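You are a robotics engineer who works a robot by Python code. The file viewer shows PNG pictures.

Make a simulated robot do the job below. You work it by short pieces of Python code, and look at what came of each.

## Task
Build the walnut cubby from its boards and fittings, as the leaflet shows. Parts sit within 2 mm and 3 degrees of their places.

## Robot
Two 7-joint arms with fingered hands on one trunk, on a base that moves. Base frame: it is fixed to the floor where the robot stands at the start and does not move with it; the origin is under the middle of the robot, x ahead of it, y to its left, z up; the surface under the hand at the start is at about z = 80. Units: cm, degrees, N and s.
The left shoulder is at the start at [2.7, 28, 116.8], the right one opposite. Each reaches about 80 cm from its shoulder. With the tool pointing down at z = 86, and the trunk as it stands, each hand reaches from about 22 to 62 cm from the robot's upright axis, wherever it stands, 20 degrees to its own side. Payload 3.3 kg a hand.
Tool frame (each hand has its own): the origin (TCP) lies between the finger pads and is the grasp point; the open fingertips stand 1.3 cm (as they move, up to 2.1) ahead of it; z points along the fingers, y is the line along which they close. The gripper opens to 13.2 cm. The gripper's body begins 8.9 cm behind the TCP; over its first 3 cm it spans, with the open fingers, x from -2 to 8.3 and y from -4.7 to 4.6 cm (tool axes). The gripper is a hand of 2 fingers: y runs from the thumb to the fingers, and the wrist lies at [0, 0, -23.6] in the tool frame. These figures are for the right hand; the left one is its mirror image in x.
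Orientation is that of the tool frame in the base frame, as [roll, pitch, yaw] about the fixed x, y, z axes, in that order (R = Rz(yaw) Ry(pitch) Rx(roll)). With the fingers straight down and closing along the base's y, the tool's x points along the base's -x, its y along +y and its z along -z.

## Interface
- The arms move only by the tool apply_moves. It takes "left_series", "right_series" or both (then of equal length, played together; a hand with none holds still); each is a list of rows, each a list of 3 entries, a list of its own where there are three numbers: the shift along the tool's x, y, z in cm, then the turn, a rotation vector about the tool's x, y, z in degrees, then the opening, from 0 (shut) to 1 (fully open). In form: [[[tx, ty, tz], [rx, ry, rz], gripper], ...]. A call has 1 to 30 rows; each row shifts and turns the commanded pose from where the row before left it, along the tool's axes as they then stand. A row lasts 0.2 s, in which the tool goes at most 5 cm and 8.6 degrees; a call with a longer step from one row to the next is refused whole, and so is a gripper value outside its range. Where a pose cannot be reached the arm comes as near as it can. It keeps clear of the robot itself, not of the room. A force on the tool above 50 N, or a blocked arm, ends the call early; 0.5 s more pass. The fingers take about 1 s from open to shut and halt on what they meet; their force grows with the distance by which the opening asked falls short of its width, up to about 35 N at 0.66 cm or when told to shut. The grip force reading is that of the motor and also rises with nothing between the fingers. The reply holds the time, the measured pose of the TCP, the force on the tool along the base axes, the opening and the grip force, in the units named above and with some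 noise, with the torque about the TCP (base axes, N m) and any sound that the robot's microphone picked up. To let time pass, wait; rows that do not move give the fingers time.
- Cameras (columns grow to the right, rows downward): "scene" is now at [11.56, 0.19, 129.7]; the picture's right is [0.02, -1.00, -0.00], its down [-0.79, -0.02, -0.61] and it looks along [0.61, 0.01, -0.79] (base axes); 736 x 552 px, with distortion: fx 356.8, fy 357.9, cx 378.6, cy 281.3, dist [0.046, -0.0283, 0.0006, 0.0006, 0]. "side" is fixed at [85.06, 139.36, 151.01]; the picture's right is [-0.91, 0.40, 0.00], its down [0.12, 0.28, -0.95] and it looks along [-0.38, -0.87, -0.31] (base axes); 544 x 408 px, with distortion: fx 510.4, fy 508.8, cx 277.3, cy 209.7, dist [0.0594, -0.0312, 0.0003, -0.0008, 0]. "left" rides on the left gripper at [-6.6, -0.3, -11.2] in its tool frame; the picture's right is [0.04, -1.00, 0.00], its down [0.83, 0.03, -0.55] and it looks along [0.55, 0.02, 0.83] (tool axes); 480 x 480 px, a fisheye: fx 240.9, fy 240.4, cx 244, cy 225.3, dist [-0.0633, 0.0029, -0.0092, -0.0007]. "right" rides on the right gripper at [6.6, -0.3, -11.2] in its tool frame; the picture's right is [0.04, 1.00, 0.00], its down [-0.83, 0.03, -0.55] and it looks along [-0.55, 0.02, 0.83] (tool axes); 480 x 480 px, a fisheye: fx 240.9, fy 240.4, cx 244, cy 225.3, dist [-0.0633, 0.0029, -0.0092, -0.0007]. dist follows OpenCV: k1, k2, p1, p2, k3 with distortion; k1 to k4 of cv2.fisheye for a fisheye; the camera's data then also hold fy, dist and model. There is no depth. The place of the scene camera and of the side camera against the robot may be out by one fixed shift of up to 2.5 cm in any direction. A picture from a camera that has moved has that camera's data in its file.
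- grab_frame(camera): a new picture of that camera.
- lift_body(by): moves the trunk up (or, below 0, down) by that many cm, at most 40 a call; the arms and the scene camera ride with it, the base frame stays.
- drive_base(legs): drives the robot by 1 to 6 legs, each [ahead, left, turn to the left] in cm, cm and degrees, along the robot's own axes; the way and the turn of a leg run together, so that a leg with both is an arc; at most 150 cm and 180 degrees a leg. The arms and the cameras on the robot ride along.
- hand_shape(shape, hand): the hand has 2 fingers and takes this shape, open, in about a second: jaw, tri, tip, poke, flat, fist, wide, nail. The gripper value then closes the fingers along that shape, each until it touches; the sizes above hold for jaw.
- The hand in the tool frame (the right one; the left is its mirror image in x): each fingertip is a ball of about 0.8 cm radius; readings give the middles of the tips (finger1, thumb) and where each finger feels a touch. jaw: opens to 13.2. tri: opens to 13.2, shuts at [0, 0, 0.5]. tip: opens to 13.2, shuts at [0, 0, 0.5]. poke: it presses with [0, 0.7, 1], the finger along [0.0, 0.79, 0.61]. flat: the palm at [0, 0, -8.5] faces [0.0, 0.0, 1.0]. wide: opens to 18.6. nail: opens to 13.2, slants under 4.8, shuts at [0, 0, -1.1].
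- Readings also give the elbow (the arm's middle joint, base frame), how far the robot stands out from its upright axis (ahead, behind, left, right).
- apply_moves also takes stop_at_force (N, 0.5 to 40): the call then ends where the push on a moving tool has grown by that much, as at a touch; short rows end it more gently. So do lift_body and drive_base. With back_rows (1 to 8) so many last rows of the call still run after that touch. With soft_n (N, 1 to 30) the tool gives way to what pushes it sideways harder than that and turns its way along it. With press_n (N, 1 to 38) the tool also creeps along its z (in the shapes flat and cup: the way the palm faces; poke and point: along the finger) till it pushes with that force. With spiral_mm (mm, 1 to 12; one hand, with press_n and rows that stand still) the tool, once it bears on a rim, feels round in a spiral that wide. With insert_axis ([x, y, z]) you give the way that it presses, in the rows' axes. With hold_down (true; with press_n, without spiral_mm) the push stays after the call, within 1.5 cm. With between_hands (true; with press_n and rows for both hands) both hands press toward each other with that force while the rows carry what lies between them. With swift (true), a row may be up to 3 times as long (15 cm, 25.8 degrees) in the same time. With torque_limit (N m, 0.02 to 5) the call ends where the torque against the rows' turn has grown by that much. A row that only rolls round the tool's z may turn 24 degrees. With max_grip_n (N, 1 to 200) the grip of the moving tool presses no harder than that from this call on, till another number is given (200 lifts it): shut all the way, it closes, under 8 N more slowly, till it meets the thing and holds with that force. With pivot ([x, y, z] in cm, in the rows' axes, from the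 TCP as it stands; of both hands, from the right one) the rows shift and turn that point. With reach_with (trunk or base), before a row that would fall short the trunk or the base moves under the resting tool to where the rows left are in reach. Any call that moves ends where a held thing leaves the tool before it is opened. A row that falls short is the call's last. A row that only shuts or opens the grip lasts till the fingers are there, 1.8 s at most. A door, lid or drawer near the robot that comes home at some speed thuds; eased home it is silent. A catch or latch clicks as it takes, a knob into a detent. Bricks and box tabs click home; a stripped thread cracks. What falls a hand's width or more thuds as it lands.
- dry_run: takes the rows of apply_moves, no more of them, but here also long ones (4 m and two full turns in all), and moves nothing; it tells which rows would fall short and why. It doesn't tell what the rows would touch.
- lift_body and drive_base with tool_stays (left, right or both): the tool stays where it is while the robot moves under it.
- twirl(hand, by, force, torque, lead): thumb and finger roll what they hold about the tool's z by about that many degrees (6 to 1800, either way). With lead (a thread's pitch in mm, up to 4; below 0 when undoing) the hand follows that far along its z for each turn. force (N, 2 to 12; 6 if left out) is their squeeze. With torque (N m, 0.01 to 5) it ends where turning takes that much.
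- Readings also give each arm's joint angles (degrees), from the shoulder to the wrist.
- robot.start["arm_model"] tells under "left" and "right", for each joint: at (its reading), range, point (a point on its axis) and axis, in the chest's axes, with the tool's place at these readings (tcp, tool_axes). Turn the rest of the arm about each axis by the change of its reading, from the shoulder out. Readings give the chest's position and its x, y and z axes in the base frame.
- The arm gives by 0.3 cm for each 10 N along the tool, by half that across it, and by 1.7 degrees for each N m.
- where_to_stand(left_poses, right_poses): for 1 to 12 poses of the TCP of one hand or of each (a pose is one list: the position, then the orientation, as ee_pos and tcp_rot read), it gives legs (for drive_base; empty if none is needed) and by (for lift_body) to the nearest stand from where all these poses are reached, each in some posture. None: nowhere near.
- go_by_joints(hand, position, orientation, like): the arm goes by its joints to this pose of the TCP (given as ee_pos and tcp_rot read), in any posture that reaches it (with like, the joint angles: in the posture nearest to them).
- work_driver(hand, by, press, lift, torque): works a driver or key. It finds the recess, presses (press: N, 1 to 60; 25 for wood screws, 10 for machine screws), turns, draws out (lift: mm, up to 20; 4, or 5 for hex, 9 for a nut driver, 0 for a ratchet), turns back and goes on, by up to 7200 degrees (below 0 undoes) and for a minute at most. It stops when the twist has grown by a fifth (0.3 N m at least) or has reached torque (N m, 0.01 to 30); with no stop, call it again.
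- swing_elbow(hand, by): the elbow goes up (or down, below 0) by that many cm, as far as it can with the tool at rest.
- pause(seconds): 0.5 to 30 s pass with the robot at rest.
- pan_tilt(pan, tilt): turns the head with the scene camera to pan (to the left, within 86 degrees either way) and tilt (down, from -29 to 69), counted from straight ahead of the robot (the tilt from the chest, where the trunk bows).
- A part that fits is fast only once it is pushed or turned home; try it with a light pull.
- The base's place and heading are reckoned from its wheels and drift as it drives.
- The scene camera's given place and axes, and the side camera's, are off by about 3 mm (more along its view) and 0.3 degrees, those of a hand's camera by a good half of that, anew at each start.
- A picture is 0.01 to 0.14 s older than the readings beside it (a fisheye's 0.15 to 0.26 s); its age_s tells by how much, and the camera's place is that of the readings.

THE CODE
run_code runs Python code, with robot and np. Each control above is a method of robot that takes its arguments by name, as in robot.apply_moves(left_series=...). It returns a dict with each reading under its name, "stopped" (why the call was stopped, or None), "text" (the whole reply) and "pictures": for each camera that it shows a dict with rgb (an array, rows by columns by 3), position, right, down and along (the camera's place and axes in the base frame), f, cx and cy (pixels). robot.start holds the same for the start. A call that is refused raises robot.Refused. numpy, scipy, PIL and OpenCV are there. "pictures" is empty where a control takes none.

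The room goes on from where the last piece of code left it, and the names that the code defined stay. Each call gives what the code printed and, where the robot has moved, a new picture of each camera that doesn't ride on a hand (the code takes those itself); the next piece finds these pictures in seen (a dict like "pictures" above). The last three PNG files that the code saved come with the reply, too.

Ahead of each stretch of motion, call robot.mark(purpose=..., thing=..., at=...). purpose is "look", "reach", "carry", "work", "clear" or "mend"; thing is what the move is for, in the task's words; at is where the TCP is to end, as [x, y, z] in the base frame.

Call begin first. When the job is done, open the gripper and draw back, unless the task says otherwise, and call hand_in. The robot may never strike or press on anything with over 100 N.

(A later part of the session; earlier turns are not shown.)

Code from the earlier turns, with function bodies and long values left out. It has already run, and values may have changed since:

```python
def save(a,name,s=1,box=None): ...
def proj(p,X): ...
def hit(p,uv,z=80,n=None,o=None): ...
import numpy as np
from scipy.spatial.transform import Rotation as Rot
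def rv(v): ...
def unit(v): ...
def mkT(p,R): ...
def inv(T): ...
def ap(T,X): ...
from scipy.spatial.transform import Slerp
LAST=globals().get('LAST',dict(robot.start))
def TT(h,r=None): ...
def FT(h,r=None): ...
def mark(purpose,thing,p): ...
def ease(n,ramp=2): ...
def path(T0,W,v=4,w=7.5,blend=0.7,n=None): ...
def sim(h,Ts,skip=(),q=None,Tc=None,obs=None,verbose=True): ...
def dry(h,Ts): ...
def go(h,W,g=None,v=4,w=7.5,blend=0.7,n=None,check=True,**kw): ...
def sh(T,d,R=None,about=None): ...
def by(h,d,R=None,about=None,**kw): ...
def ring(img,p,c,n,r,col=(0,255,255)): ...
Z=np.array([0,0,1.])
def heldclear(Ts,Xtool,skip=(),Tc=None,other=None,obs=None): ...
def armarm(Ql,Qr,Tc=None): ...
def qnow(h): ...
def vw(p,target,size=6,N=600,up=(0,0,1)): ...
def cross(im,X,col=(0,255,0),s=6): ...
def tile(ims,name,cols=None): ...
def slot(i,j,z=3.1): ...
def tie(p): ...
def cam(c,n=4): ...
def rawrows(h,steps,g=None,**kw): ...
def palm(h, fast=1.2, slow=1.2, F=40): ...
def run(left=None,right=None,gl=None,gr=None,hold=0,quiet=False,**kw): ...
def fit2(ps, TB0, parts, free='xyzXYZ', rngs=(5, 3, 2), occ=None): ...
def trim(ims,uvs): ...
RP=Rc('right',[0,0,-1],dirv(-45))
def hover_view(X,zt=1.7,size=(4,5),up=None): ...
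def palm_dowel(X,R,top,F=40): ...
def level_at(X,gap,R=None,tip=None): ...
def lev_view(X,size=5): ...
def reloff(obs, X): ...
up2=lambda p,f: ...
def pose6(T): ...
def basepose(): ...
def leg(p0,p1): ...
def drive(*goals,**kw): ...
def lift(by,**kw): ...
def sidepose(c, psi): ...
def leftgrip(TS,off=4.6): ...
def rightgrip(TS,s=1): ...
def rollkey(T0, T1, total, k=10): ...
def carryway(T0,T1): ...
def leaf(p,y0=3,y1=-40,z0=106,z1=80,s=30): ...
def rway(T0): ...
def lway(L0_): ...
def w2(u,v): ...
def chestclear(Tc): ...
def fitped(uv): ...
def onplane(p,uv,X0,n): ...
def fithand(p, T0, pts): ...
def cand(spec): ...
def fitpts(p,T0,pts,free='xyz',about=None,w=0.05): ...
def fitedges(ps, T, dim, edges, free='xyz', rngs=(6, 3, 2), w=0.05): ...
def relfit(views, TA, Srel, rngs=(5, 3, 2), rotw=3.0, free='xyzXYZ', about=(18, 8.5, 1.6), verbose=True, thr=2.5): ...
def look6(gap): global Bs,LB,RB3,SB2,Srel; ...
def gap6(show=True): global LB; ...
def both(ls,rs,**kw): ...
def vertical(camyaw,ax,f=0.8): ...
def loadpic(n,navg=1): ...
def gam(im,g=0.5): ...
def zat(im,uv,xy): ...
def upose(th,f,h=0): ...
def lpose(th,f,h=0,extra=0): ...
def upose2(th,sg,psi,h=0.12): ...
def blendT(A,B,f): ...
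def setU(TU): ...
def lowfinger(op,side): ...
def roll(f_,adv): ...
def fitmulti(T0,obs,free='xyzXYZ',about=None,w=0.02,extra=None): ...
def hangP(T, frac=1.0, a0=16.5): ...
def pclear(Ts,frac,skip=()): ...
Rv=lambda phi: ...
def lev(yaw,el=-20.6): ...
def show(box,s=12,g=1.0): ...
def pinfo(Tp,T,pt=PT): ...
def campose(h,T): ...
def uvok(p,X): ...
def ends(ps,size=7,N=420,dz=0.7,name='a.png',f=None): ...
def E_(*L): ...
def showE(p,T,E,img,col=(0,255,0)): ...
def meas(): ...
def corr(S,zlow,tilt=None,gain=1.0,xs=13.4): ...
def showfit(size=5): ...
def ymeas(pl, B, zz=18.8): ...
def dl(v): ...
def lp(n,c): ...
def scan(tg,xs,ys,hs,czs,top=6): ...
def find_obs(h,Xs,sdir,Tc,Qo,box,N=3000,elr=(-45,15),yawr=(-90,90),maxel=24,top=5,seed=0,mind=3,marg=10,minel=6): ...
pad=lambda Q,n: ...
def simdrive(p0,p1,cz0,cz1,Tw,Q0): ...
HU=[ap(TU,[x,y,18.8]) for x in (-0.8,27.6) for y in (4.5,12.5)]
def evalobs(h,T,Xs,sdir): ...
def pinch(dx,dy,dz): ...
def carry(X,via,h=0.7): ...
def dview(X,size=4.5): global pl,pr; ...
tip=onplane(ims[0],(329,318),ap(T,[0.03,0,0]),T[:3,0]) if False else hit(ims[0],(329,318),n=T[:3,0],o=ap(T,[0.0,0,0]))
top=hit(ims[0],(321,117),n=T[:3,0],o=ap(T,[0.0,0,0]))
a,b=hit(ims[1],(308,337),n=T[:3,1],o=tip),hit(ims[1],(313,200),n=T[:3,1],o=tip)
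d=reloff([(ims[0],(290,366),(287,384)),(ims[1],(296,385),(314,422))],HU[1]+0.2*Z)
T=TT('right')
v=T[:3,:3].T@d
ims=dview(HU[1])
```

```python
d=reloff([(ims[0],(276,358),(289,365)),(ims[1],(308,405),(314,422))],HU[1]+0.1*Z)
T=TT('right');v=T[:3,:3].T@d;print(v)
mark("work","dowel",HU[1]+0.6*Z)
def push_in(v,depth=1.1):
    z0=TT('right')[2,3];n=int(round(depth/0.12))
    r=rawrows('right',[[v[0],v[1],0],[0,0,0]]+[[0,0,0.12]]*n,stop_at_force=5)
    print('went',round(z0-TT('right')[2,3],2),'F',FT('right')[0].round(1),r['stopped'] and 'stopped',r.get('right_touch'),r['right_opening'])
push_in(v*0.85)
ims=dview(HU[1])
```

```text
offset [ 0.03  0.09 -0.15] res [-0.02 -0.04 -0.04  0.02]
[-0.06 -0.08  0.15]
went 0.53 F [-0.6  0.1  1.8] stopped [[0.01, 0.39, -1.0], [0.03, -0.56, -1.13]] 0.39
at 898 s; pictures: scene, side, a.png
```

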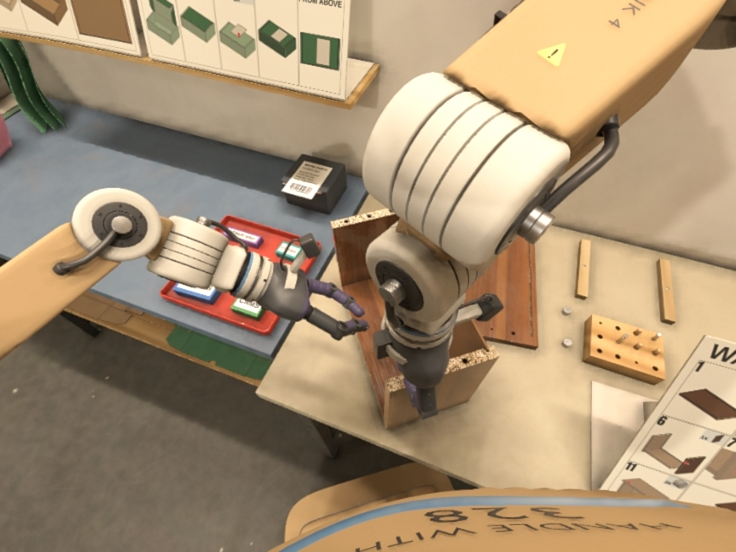

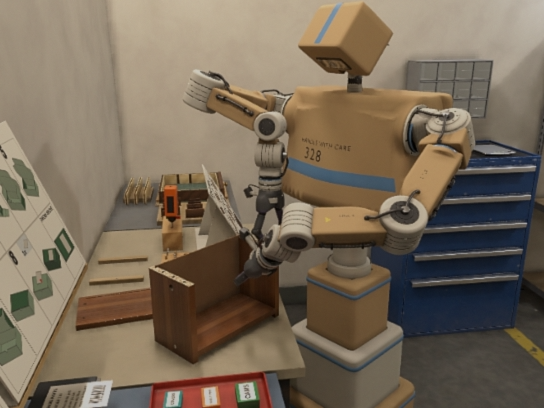

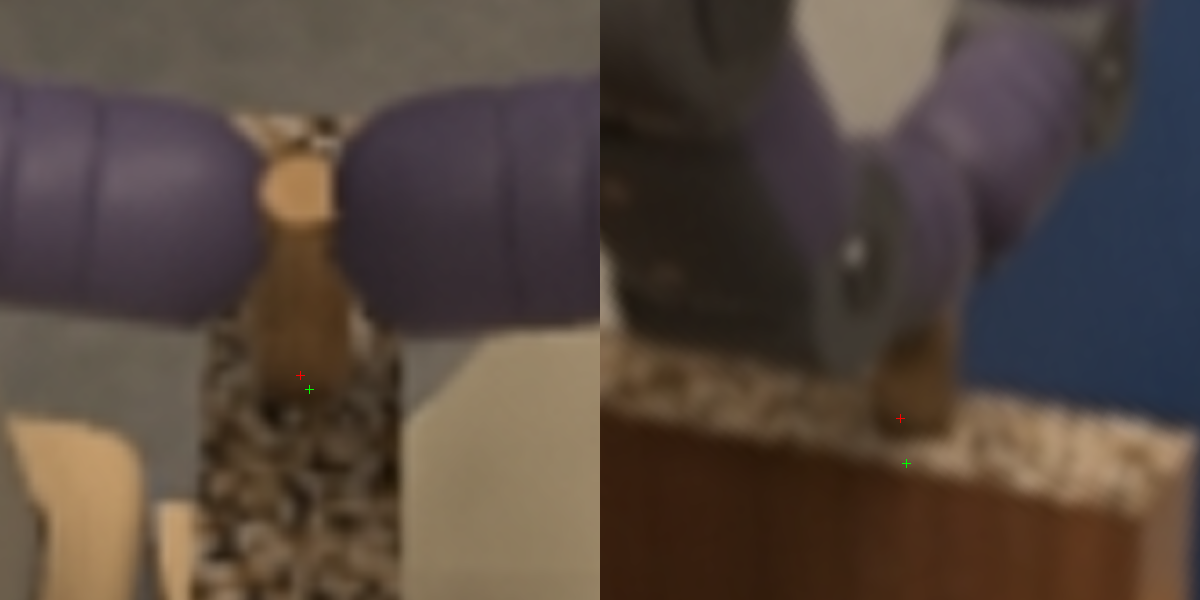

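```python
z0=TT('right')[2,3]
r=rawrows('right',[[0,0,0.1]]*5,stop_at_force=9);print('went',round(z0-TT('right')[2,3],2),FT('right')[0].round(1),r['stopped'],r.get('right_touch'))
ims=dview(HU[1])
T=TT('right');print(T[:3,3])
```

```text
went 0.3 [0.2 0.6 7.7] None [[0.0, 0.25, -0.92], [-0.02, -0.52, -1.11]]
[ 29.78  32.7  100.78]
at 899 s; pictures: scene, side, a.png
```

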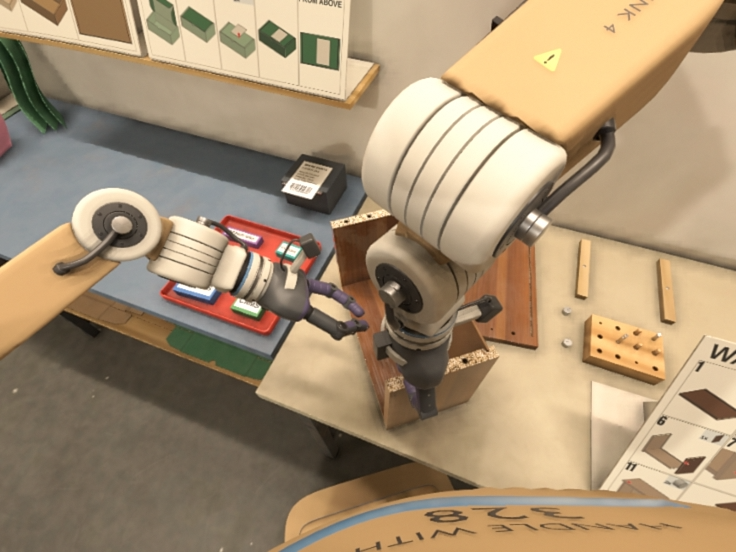

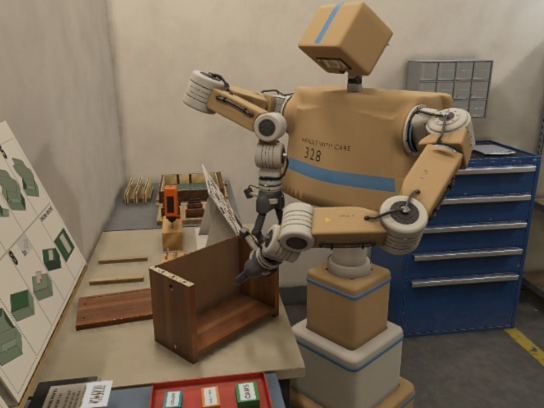

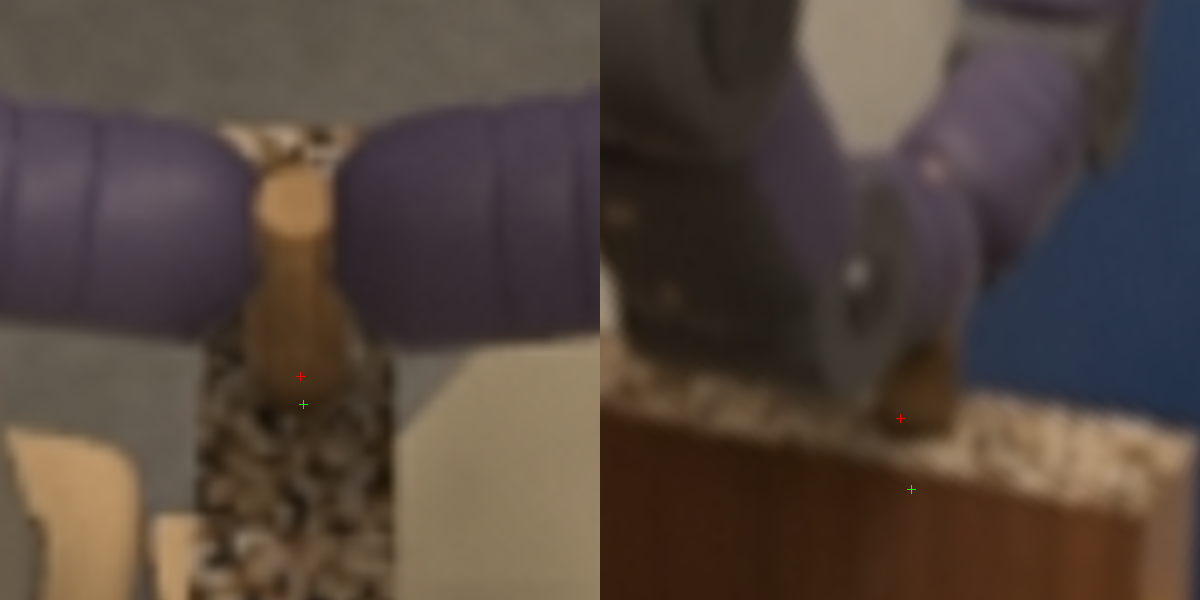

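```python
def seat(ztop):
    T=TT('right');dz=T[2,3]-(ztop+0.9-8.95)
    rawrows('right',[[0,0,-0.15],[0,0,-0.15],[0,0,0]],g=0.75)
    n=5;e=np.diff(np.r_[0,ease(n)[0]]);rawrows('right',[[0,0,(dz+0.3)*k] for k in e]+[[0,0,0]])
    p=cam('left',2);T=TT('right');print('ready',T[:3,3].round(2),FT('right')[0].round(1));return p
p=seat(102.55);pr=cam('right',2)
tile([vw(p,HU[1]+1.5*Z,8,500),vw(pr,HU[1]+1.5*Z,8,500)],'a.png')
```

```text
ready [29.85 32.67 94.2 ] [ 0.5 -0.2  0.1]
at 901 s; pictures: scene, side, a.png
```

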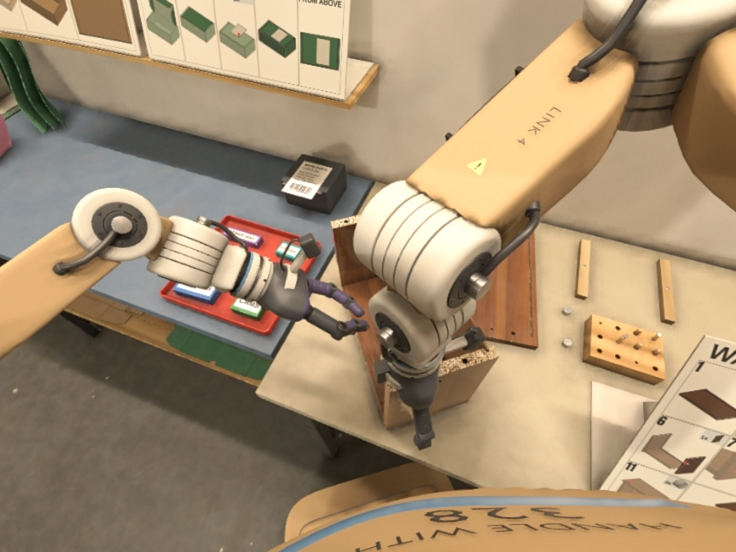

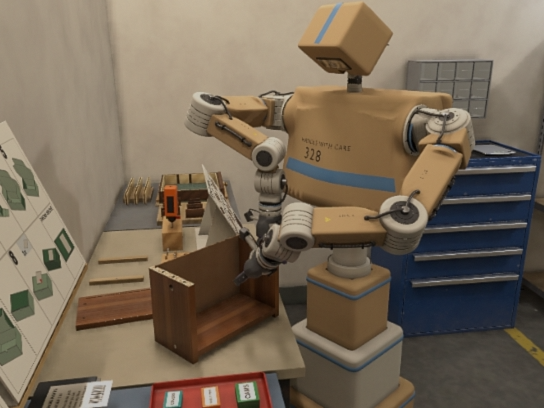

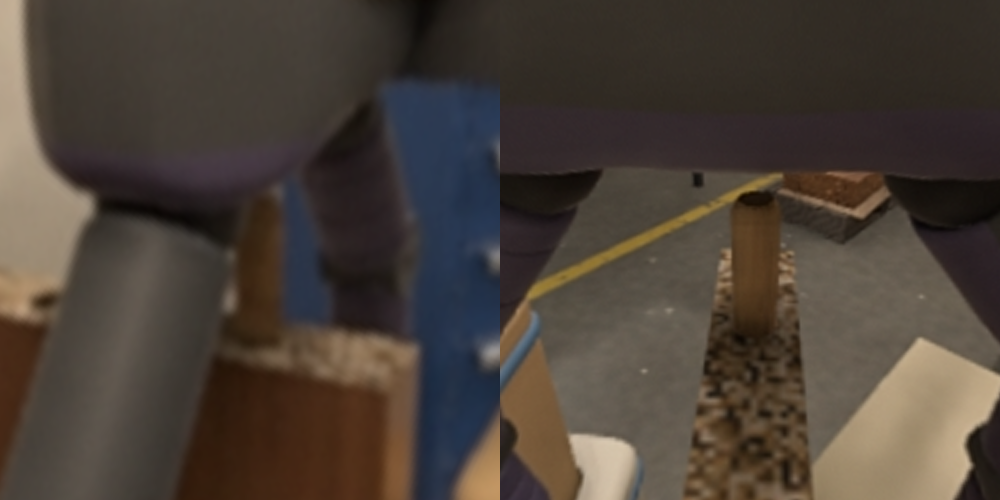

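```python
r=palm('right',fast=2.4,slow=1.6,F=40)
def dheight(X,name='a.png'):
    global pr
    pr=cam('right',3);T=TT('right');im=vw(pr,X+0.6*Z,4,600);
    for h_ in (0,1.05): ring(im['rgb'],im,X+h_*Z,Z,0.4)
    save(im,name);return im
im=dheight(HU[1])
```

```text
went 2.22 p [29.86 32.82 91.98] F [1.  0.  6.5] [0.01 0.07 0.03] stopped in row 23 (right hand): the force on the tool changed by as much as was asked; the commanded pose now lies on the row's line, as far along as the tool got
at 907 s; pictures: scene, side, a.png
```

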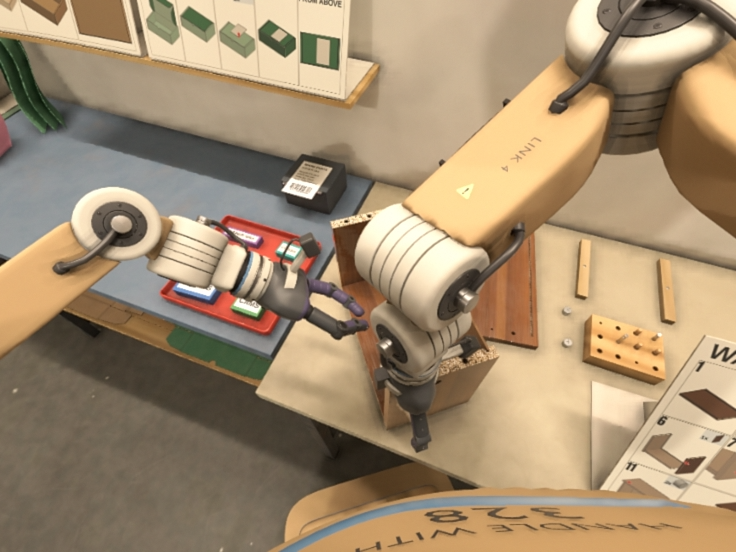

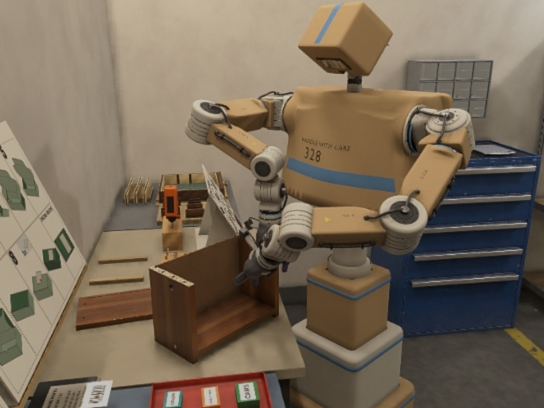

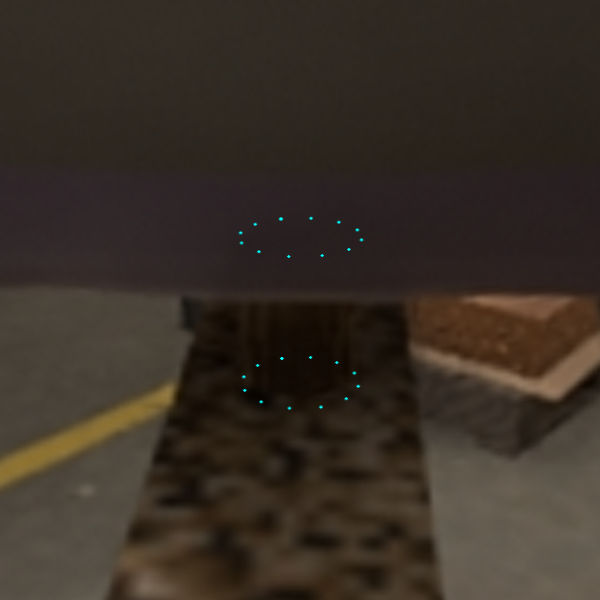

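```python
def to_block(xy,R,via,first=12.5):
    T0=TT('right');T1=mkT([xy[0],xy[1],87.9],R)
    W=[sh(T0,[0,0,first])]+[mkT(p,Slerp([0,1],Rot.from_matrix([T0[:3,:3],R]))(f).as_matrix()) for p,f in via]+[T1]
    Ts=path(T0,W,v=4,w=8,blend=0.5);Q,E,c=sim('right',Ts);heldclear(Ts[4:],np.array([[0,0,0],[0,5.8,0.5],[0,-5.8,0.5]]));armarm(qnow('left')[None].repeat(len(Q),0),Q);t=dry('right',Ts).split('\n')[0];print(t)
    if 'short' in t: return
    g=[0.75 if (i<5 or T[2,3]<102 and i<8) else 0.15 for i,T in enumerate(Ts)]
    return run(right=Ts,gr=g,hold=1)
mark("reach","dowel",slot(1,2,0.1))
r=to_block((55.4,-4.0),RP,[([44,22,105],0.3),([55,4,97],0.9)])
pl=cam('left',4)
def bview(xy):
    global pr
    pr=cam('right',3);T=TT('right');im=vw(pr,[xy[0],xy[1],83.9],6,600,up=-T[:3,0]);cross(im,[T[0,3],T[1,3],84.4]);return im
im=bview((55.4,-4.0));i2=vw(pl,HU[1]+0.5*Z,4,600)
for h_ in (0,1.05): ring(i2['rgb'],i2,HU[1]+[-0.05,0.1,h_],Z,0.4)
tile([im,i2],'a.png')
```

```text
sim right n 18 err 0.0@15 clear 2.1 self@2 margin 10 j5@11 qend [  99.   79. -135.   99.  -54.   -4.  -83.]
held {'block': (4.2, 13), 'bolt1': (3.0, 12), 'bolt2': (2.3, 13), 'Ur': (4.6, 0), 'Uback': (3.9, 2), 'self': (5.1, 0)}
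arm-arm 4.4@1
every row is in reach
t 911.1 stopped: None chest z 131.07 {}
  right p [55.4  -4.37 87.95] z [0.002, -0.01, -1.0] y [-0.713, -0.701, 0.005] F [-0.5 -0.   0.2] M [-0.01 -0.02  0.  ] open 1.96 gf 0.0 tips [[-0.05, 1.81, -1.02], [-0.02, -1.81, -1.07]] q [94, 81, -127, 101, -58, -6, -83]
at 911 s; pictures: scene, side, a.png
```

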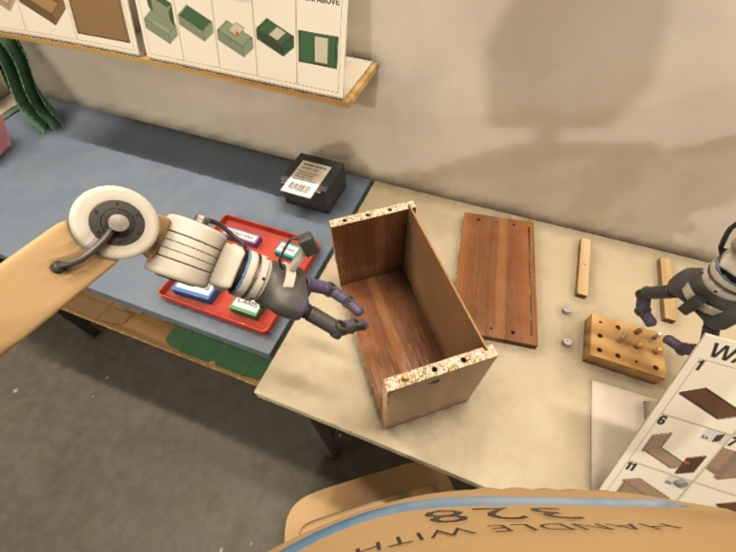

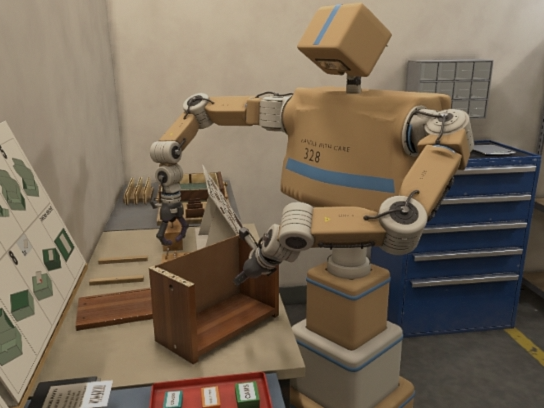

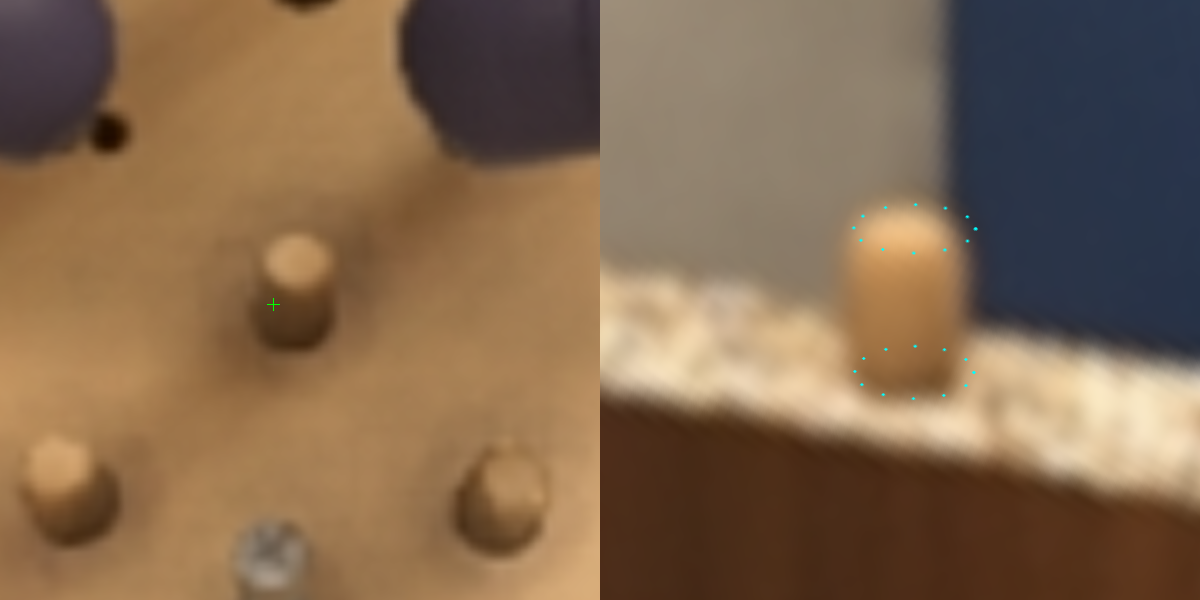

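```python
print(TT('right')[:3,3].round(2))
def down_to(im,uv,R):
    Xd=hit(im,uv,84.4);print('dowel',Xd.round(2))
    r=go('right',mkT([Xd[0],Xd[1],83.3],R),v=1.5,hold=1,stop_at_force=6,quiet=True)
    p=cam('right',3);T=TT('right');print(T[:3,3].round(2),FT('right')[0].round(1),r['stopped'])
    i2=vw(p,ap(T,[0,0,-0.5]),5,600,up=-T[:3,0]);cross(i2,ap(T,[0,0,T[2,3]-84.4]));save(i2,'a.png');return i2
i2=down_to(im,(298,260),RP)
```

```text
[55.4  -4.37 87.95]
dowel [55.25 -3.86 84.4 ]
[55.15 -3.75 83.49] [0.1 0.1 0.2] None
at 913 s; pictures: scene, side, a.png
```

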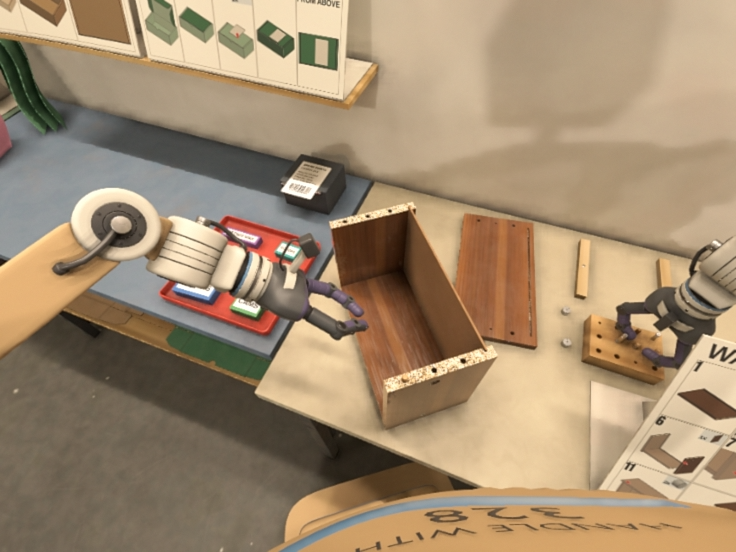

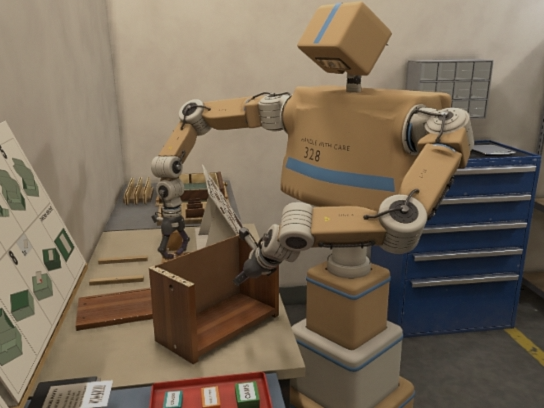

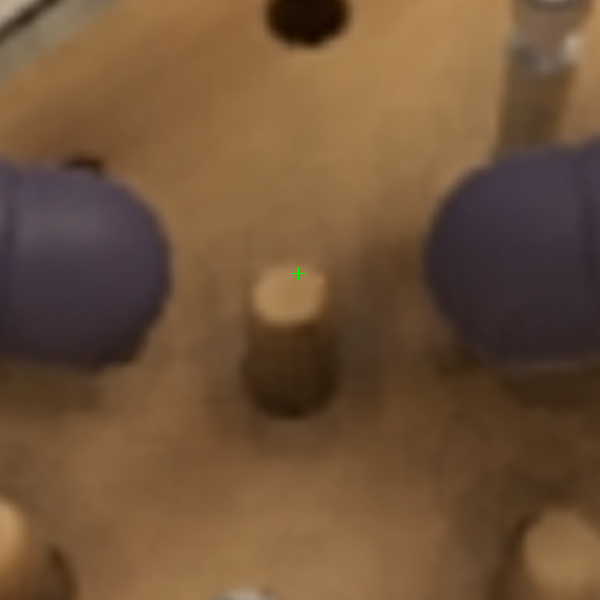

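```python
def take(i2,uv):
    T=TT('right');t=ap(inv(T),hit(i2,uv,84.4));print('top in tool',t.round(2))
    r=pinch(t[0]*0.85,t[1]*0.85,T[2,3]-83.2)
    ok=r.get('right_touch') and all(x is not None for x in r['right_touch']) and r['right_opening']>0.25
    if ok: by('right',[0,0,4.2],v=1.2,check=False,quiet=True)
    return ok
mark("carry","dowel",HU[0]+1.2*Z)
if take(i2,(289,294)):
    DLT=np.array([0.05,-0.05,1.55])
    Ts=carry(HU[0]+[-0.1,0.1,0],[([55,7,101],0.5),([44,21,106],0.9)],h=0.6)
    r=run(right=Ts,hold=1);ims=dview(HU[0])
```

```text
top in tool [ 0.2   0.07 -0.91]
touch [[0.0, 0.33, -0.88], [0.06, -0.49, -1.08]] 0.33 9.9 [55.25 -3.94 83.1 ]
sim right n 16 err 0.0@2 clear 4.7 self@15 margin 1 j5@7 qend [ 103.   18. -101.  134.  -77.    4.   22.]
held {'bolt1': (5.1, 0), 'Ur': (0.6, 13), 'Uback': (2.9, 11)}
arm-arm 13.2@15
every row is in reach
t 922.2 stopped: None chest z 131.5 {'right_touch': [[-0.12, 0.23, -0.94], [-0.18, -0.56, -1.01]]}
  right p [ 34.63  26.43 102.3 ] z [0.005, -0.001, -1.0] y [-0.8, -0.6, -0.003] F [ 0.8  0.2 -0.3] M [ 0.01 -0.03  0.01] open 0.25 gf 9.6 tips [[0.03, 0.79, -1.12], [-0.03, -1.17, -1.04]] q [112, 16, -110, 136, -66, 4, 24]
at 922 s; pictures: scene, side, a.png
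```

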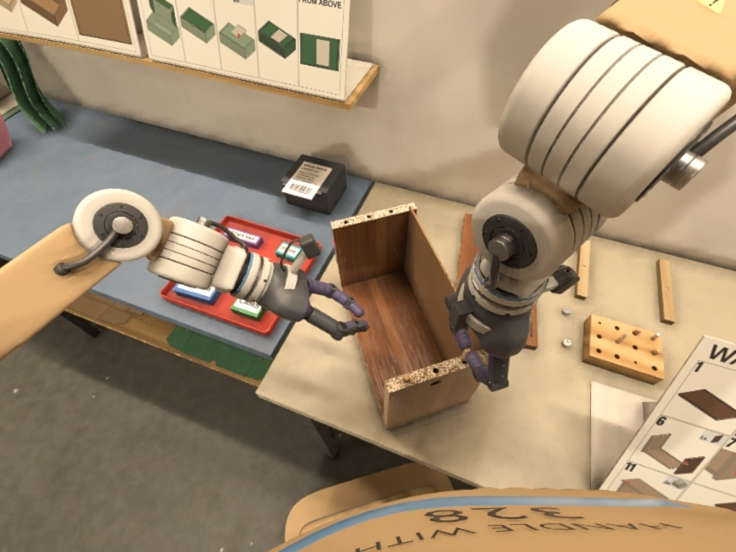

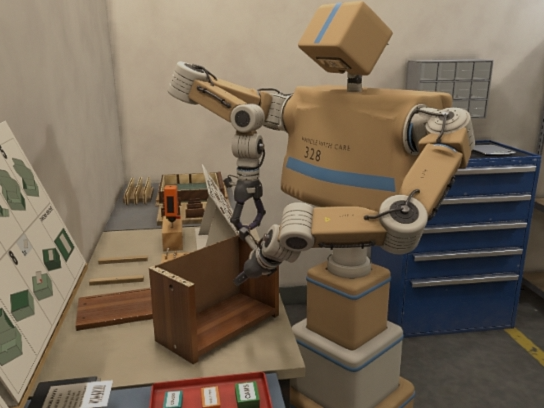

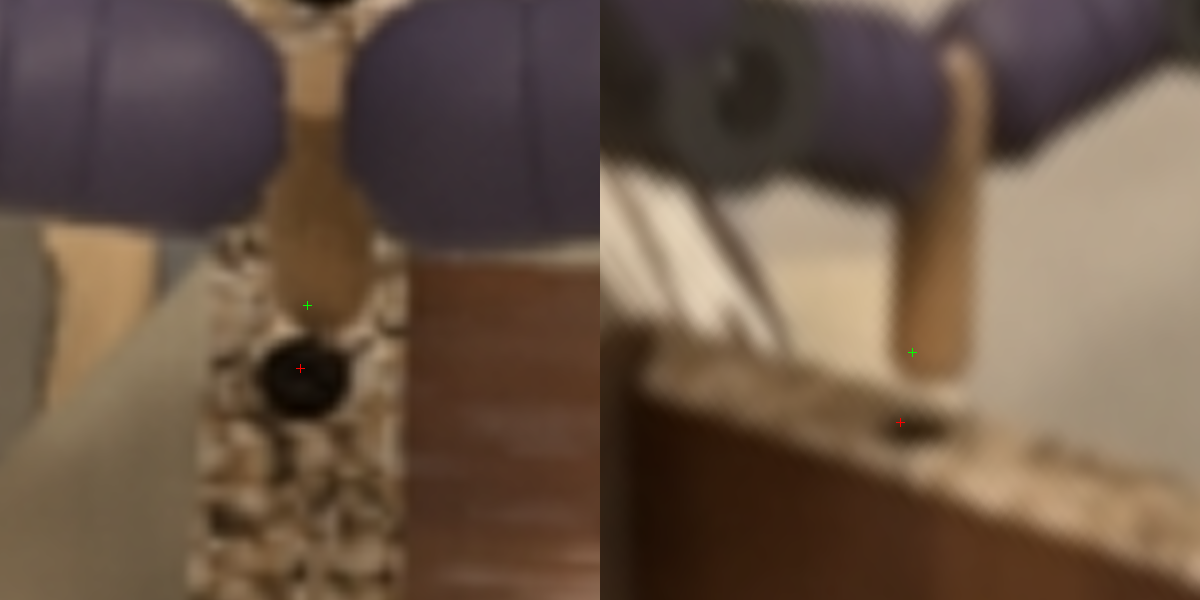

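```python
d=reloff([(ims[0],(321,292),(305,378)),(ims[1],(331,368),(318,428))],HU[0]+0.3*Z)
T=TT('right');v=T[:3,:3].T@(d+[0,0,0.2]);print(v)
r=rawrows('right',[v*0.6,v*0.4]);print(TT('right')[:3,3]-T[:3,3],r.get('right_touch'),r['right_opening'])
def dview(X,size=4.5,n=2):
    global pr,pl
    pr=cam('right',n);pl=cam('left',n);T=TT('right')
    ims=[vw(pr,X+1.2*Z,size,600),vw(pl,X+1.2*Z,size+1,600)]
    tile(ims,'a.png');return ims
ims=dview(HU[0])
```

```text
offset [ 0.1  -0.38 -0.75] res [-0.03 -0.03 -0.05  0.02]
[0.36 0.15 0.55]
[ 0.12 -0.37 -0.6 ] [[-0.06, 0.16, -0.93], [-0.08, -0.47, -1.05]] 0.26
at 923 s; pictures: scene, side, a.png
```

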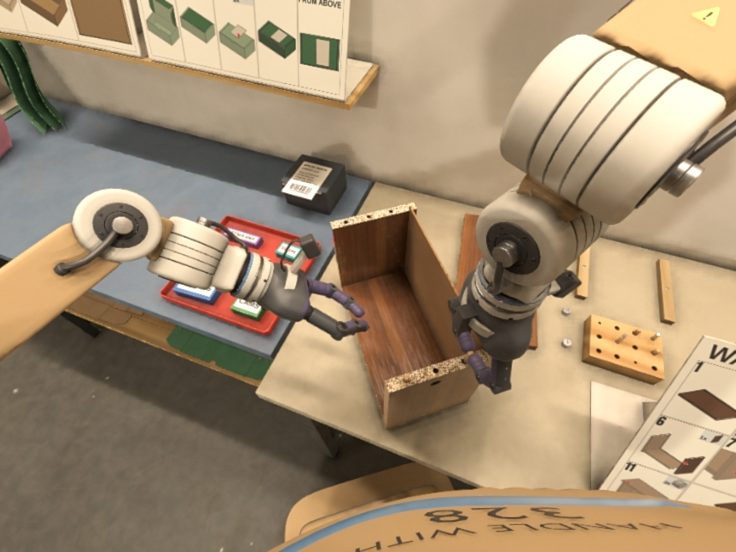

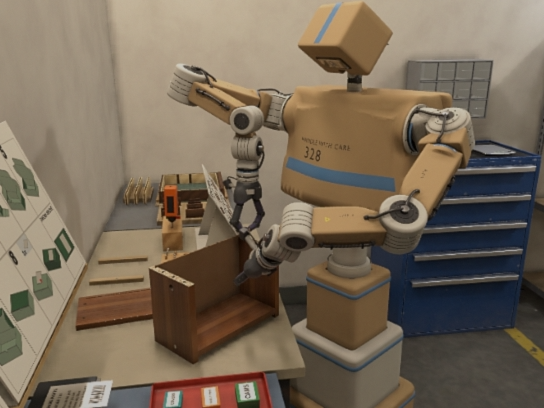

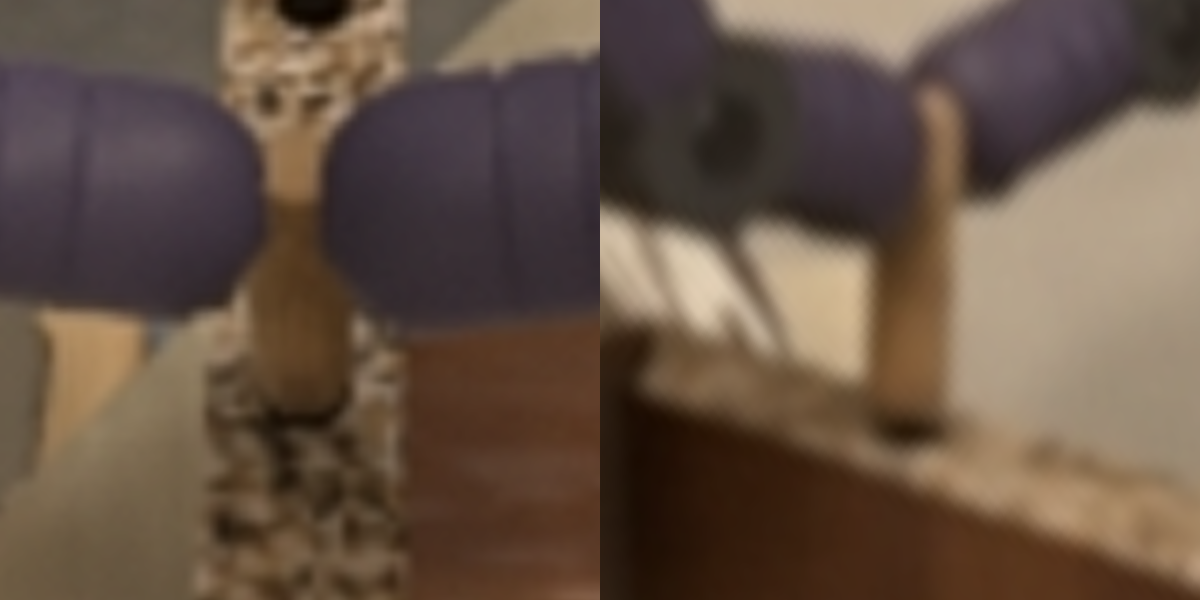

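```python
d=reloff([(ims[0],(302,376),(305,387)),(ims[1],(308,408),(315,428))],HU[0]+0.1*Z)
T=TT('right');v=T[:3,:3].T@d;print(v)
mark("work","dowel",HU[0]+0.6*Z)
def push_in(v,depth=0.95,F=7):
    z0=TT('right')[2,3];n=int(round(depth/0.12))
    r=rawrows('right',[[v[0],v[1],0.03]]+[[0,0,0.12]]*n,stop_at_force=F)
    print('went',round(z0-TT('right')[2,3],2),'F',FT('right')[0].round(1),r['stopped'] and 'stopped',r.get('right_touch'),r['right_opening'],TT('right')[:3,3].round(2))
push_in(v*0.7)
ims=dview(HU[0])
```

```text
offset [-0.03  0.03 -0.2 ] res [-0.03 -0.03 -0.04  0.01]
[-0.04  0.    0.2 ]
went 0.19 F [-0.9 -0.2  2.7] stopped [[-0.07, 0.22, -0.9], [-0.08, -0.53, -0.98]] 0.35 [ 34.75  26.03 101.51]
at 925 s; pictures: scene, side, a.png
```

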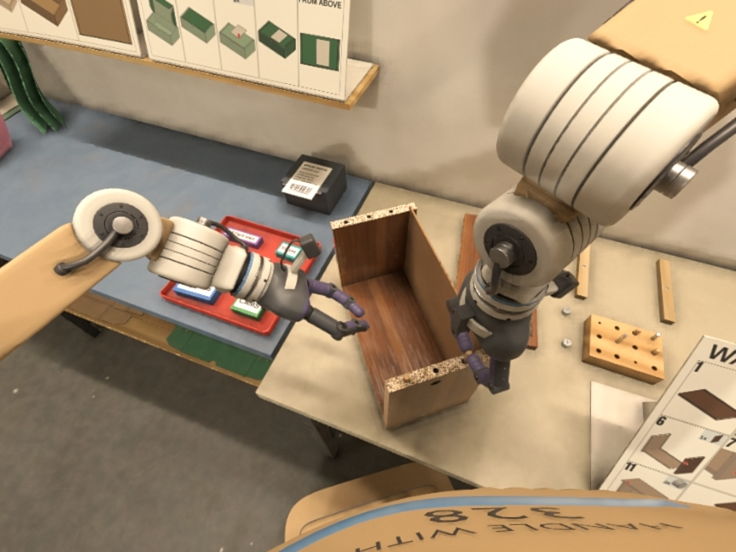

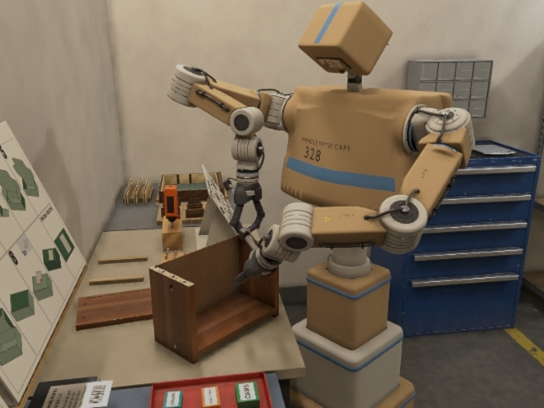

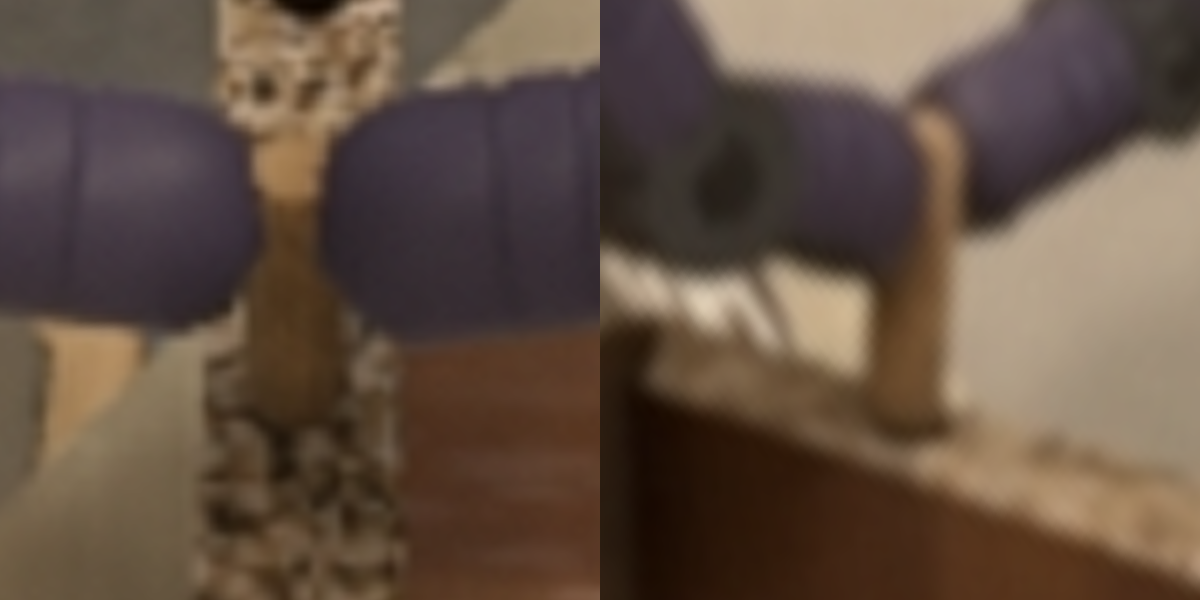

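```python
d=reloff([(ims[0],(288,None),(299,None)),(ims[1],(333,None),(313,None))]+[],HU[0]+1.5*Z) if False else None
A=np.array([(proj(im,HU[0]+1.5*Z+0.1*e)-proj(im,HU[0]+1.5*Z))[0]/0.1 for im in ims for e in np.eye(3)[:2]]).reshape(2,2)
d=np.linalg.solve(A,[299-288,313-333]);print(d)
T=TT('right');v=T[:3,:3].T@np.r_[d,0]*0.8;print(v)
z0=T[2,3]
r=rawrows('right',[v*0.5+[0,0,0.03],v*0.5+[0,0,0.05]]+[[0,0,0.1]]*5,stop_at_force=7)
print('went',round(z0-TT('right')[2,3],2),'F',FT('right')[0].round(1),r['stopped'] and 'stopped',r.get('right_touch'),r['right_opening'],TT('right')[:3,3].round(2))
ims=dview(HU[0])
```

```text
[ 0.17 -0.09]
[ 0.14 -0.07  0.  ]
went 0.48 F [-1.1  0.9  4.6] None [[-0.34, 0.15, -0.63], [-0.24, -0.45, -0.73]] 0.36 [ 34.72  26.21 101.03]
at 927 s; pictures: scene, side, a.png
```

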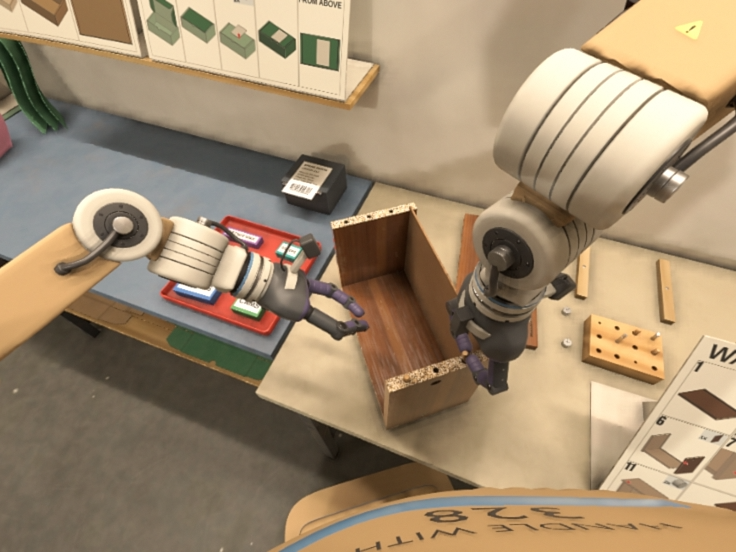

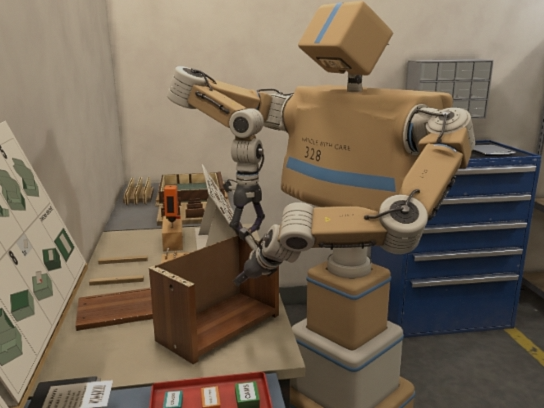

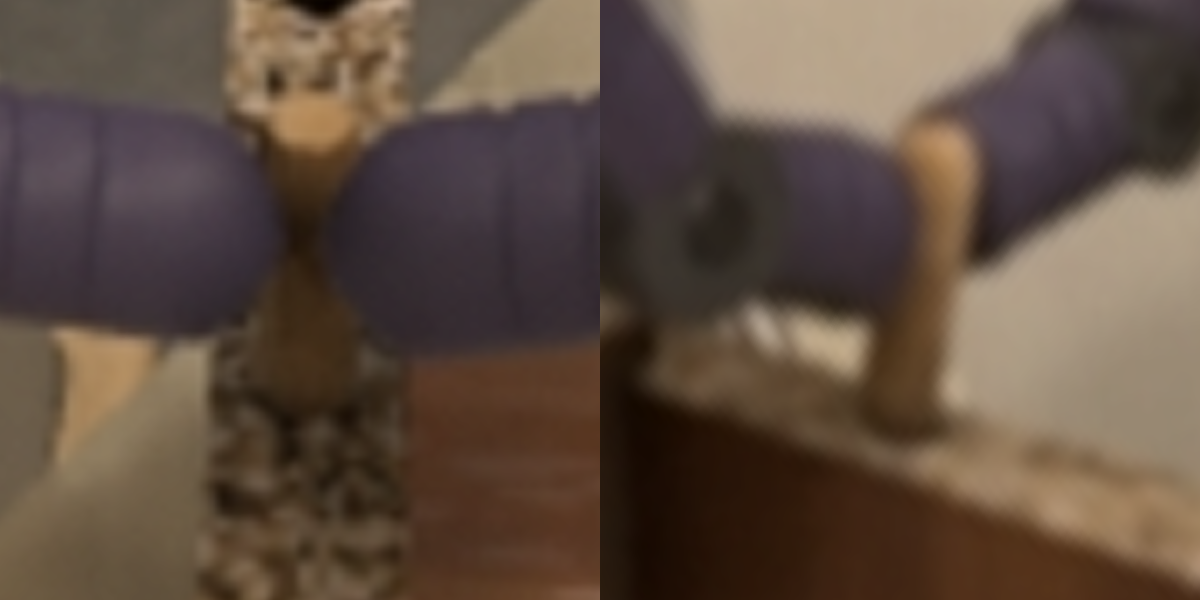

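```python
mark("mend","dowel",HU[0]+1.5*Z)
dtip=reloff([(ims[0],(303,378),(308,378)),(ims[1],(302,420),(316,428))],HU[0])
dax=reloff([(ims[0],(303,378),(313,127)),(ims[1],(302,420),(340,138))],HU[0]+1.4*Z)
T=TT('right');ax=unit(dax);w=np.cross(ax,Z);w=np.degrees(w)*0.9;print(w)
tip=HU[0]-dtip*[1,1,0]
W=[sh(T,[0,0,0.3]),sh(T,[dtip[0],dtip[1],0.36],rv(w),tip)]
r=go('right',W,n=4,check=False,max_grip_n=6)
ims=dview(HU[0])
```

```text
offset [-0.06  0.07 -0.08] res [-0.04 -0.04 -0.06  0.02]
offset [-0.26  0.41  2.82] res [-0.02 -0.02 -0.02  0.01]
[ 7.41  4.68 -0.  ]
t 927.8 stopped: None chest z 131.46 {'right_touch': [[-0.43, 0.21, -0.5], [-0.36, -0.46, -0.48]]}
  right p [ 34.76  25.65 101.17] z [-0.077, 0.129, -0.989] y [-0.8, -0.6, -0.016] F [ 0.7 -0.7  0.6] M [0.01 0.07 0.03] open 0.38 gf 2.9 tips [[0.0, 0.77, -1.15], [0.07, -1.13, -1.2]] q [108, 28, -112, 140, -62, -3, 16]
at 928 s; pictures: scene, side, a.png
```

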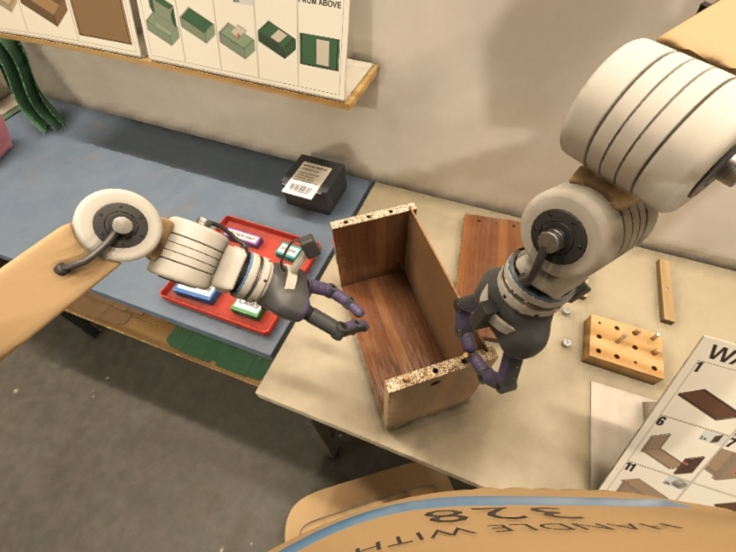

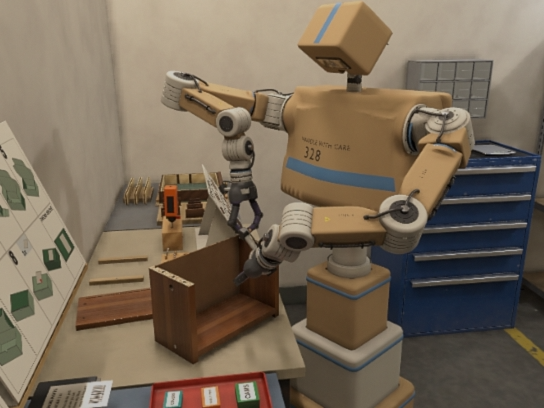

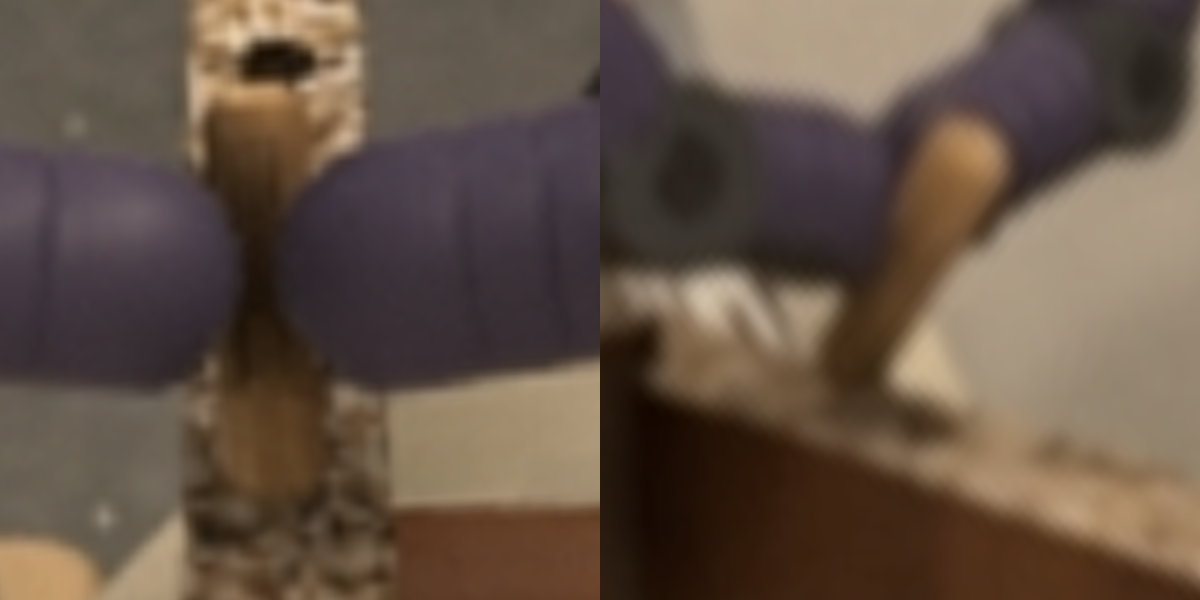

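```python
pr=cam('right',3);pl=cam('left',3);T=TT('right');X=HU[0]
ims=[vw(pr,X+1.5*Z,5,700),vw(pl,X+1.5*Z,5.5,700)]
for im in ims: im['rgb']=gam(im['rgb'],0.7) if True else im['rgb']
tile(ims,'a.png');print(LAST['right_touch'],LAST['clock'])
```

```text
Traceback (most recent call last):
  File "code362", line 3, in <module>
    for im in ims: im['rgb']=gam(im['rgb'],0.7) if True else im['rgb']
                             ~~~^^^^^^^^^^^^^^^
  File "code261", line 7, in gam
    im=dict(im);im['rgb']=(255*(im['rgb']/255.)**g).astype(np.uint8);return im
ValueError: dictionary update sequence element #0 has length 700; 2 is required
at 928 s; pictures: none, as the robot has not moved
```

```python
tile([gam(im,0.7) for im in ims],'a.png')
```

```text
at 928 s; pictures: a.png
```

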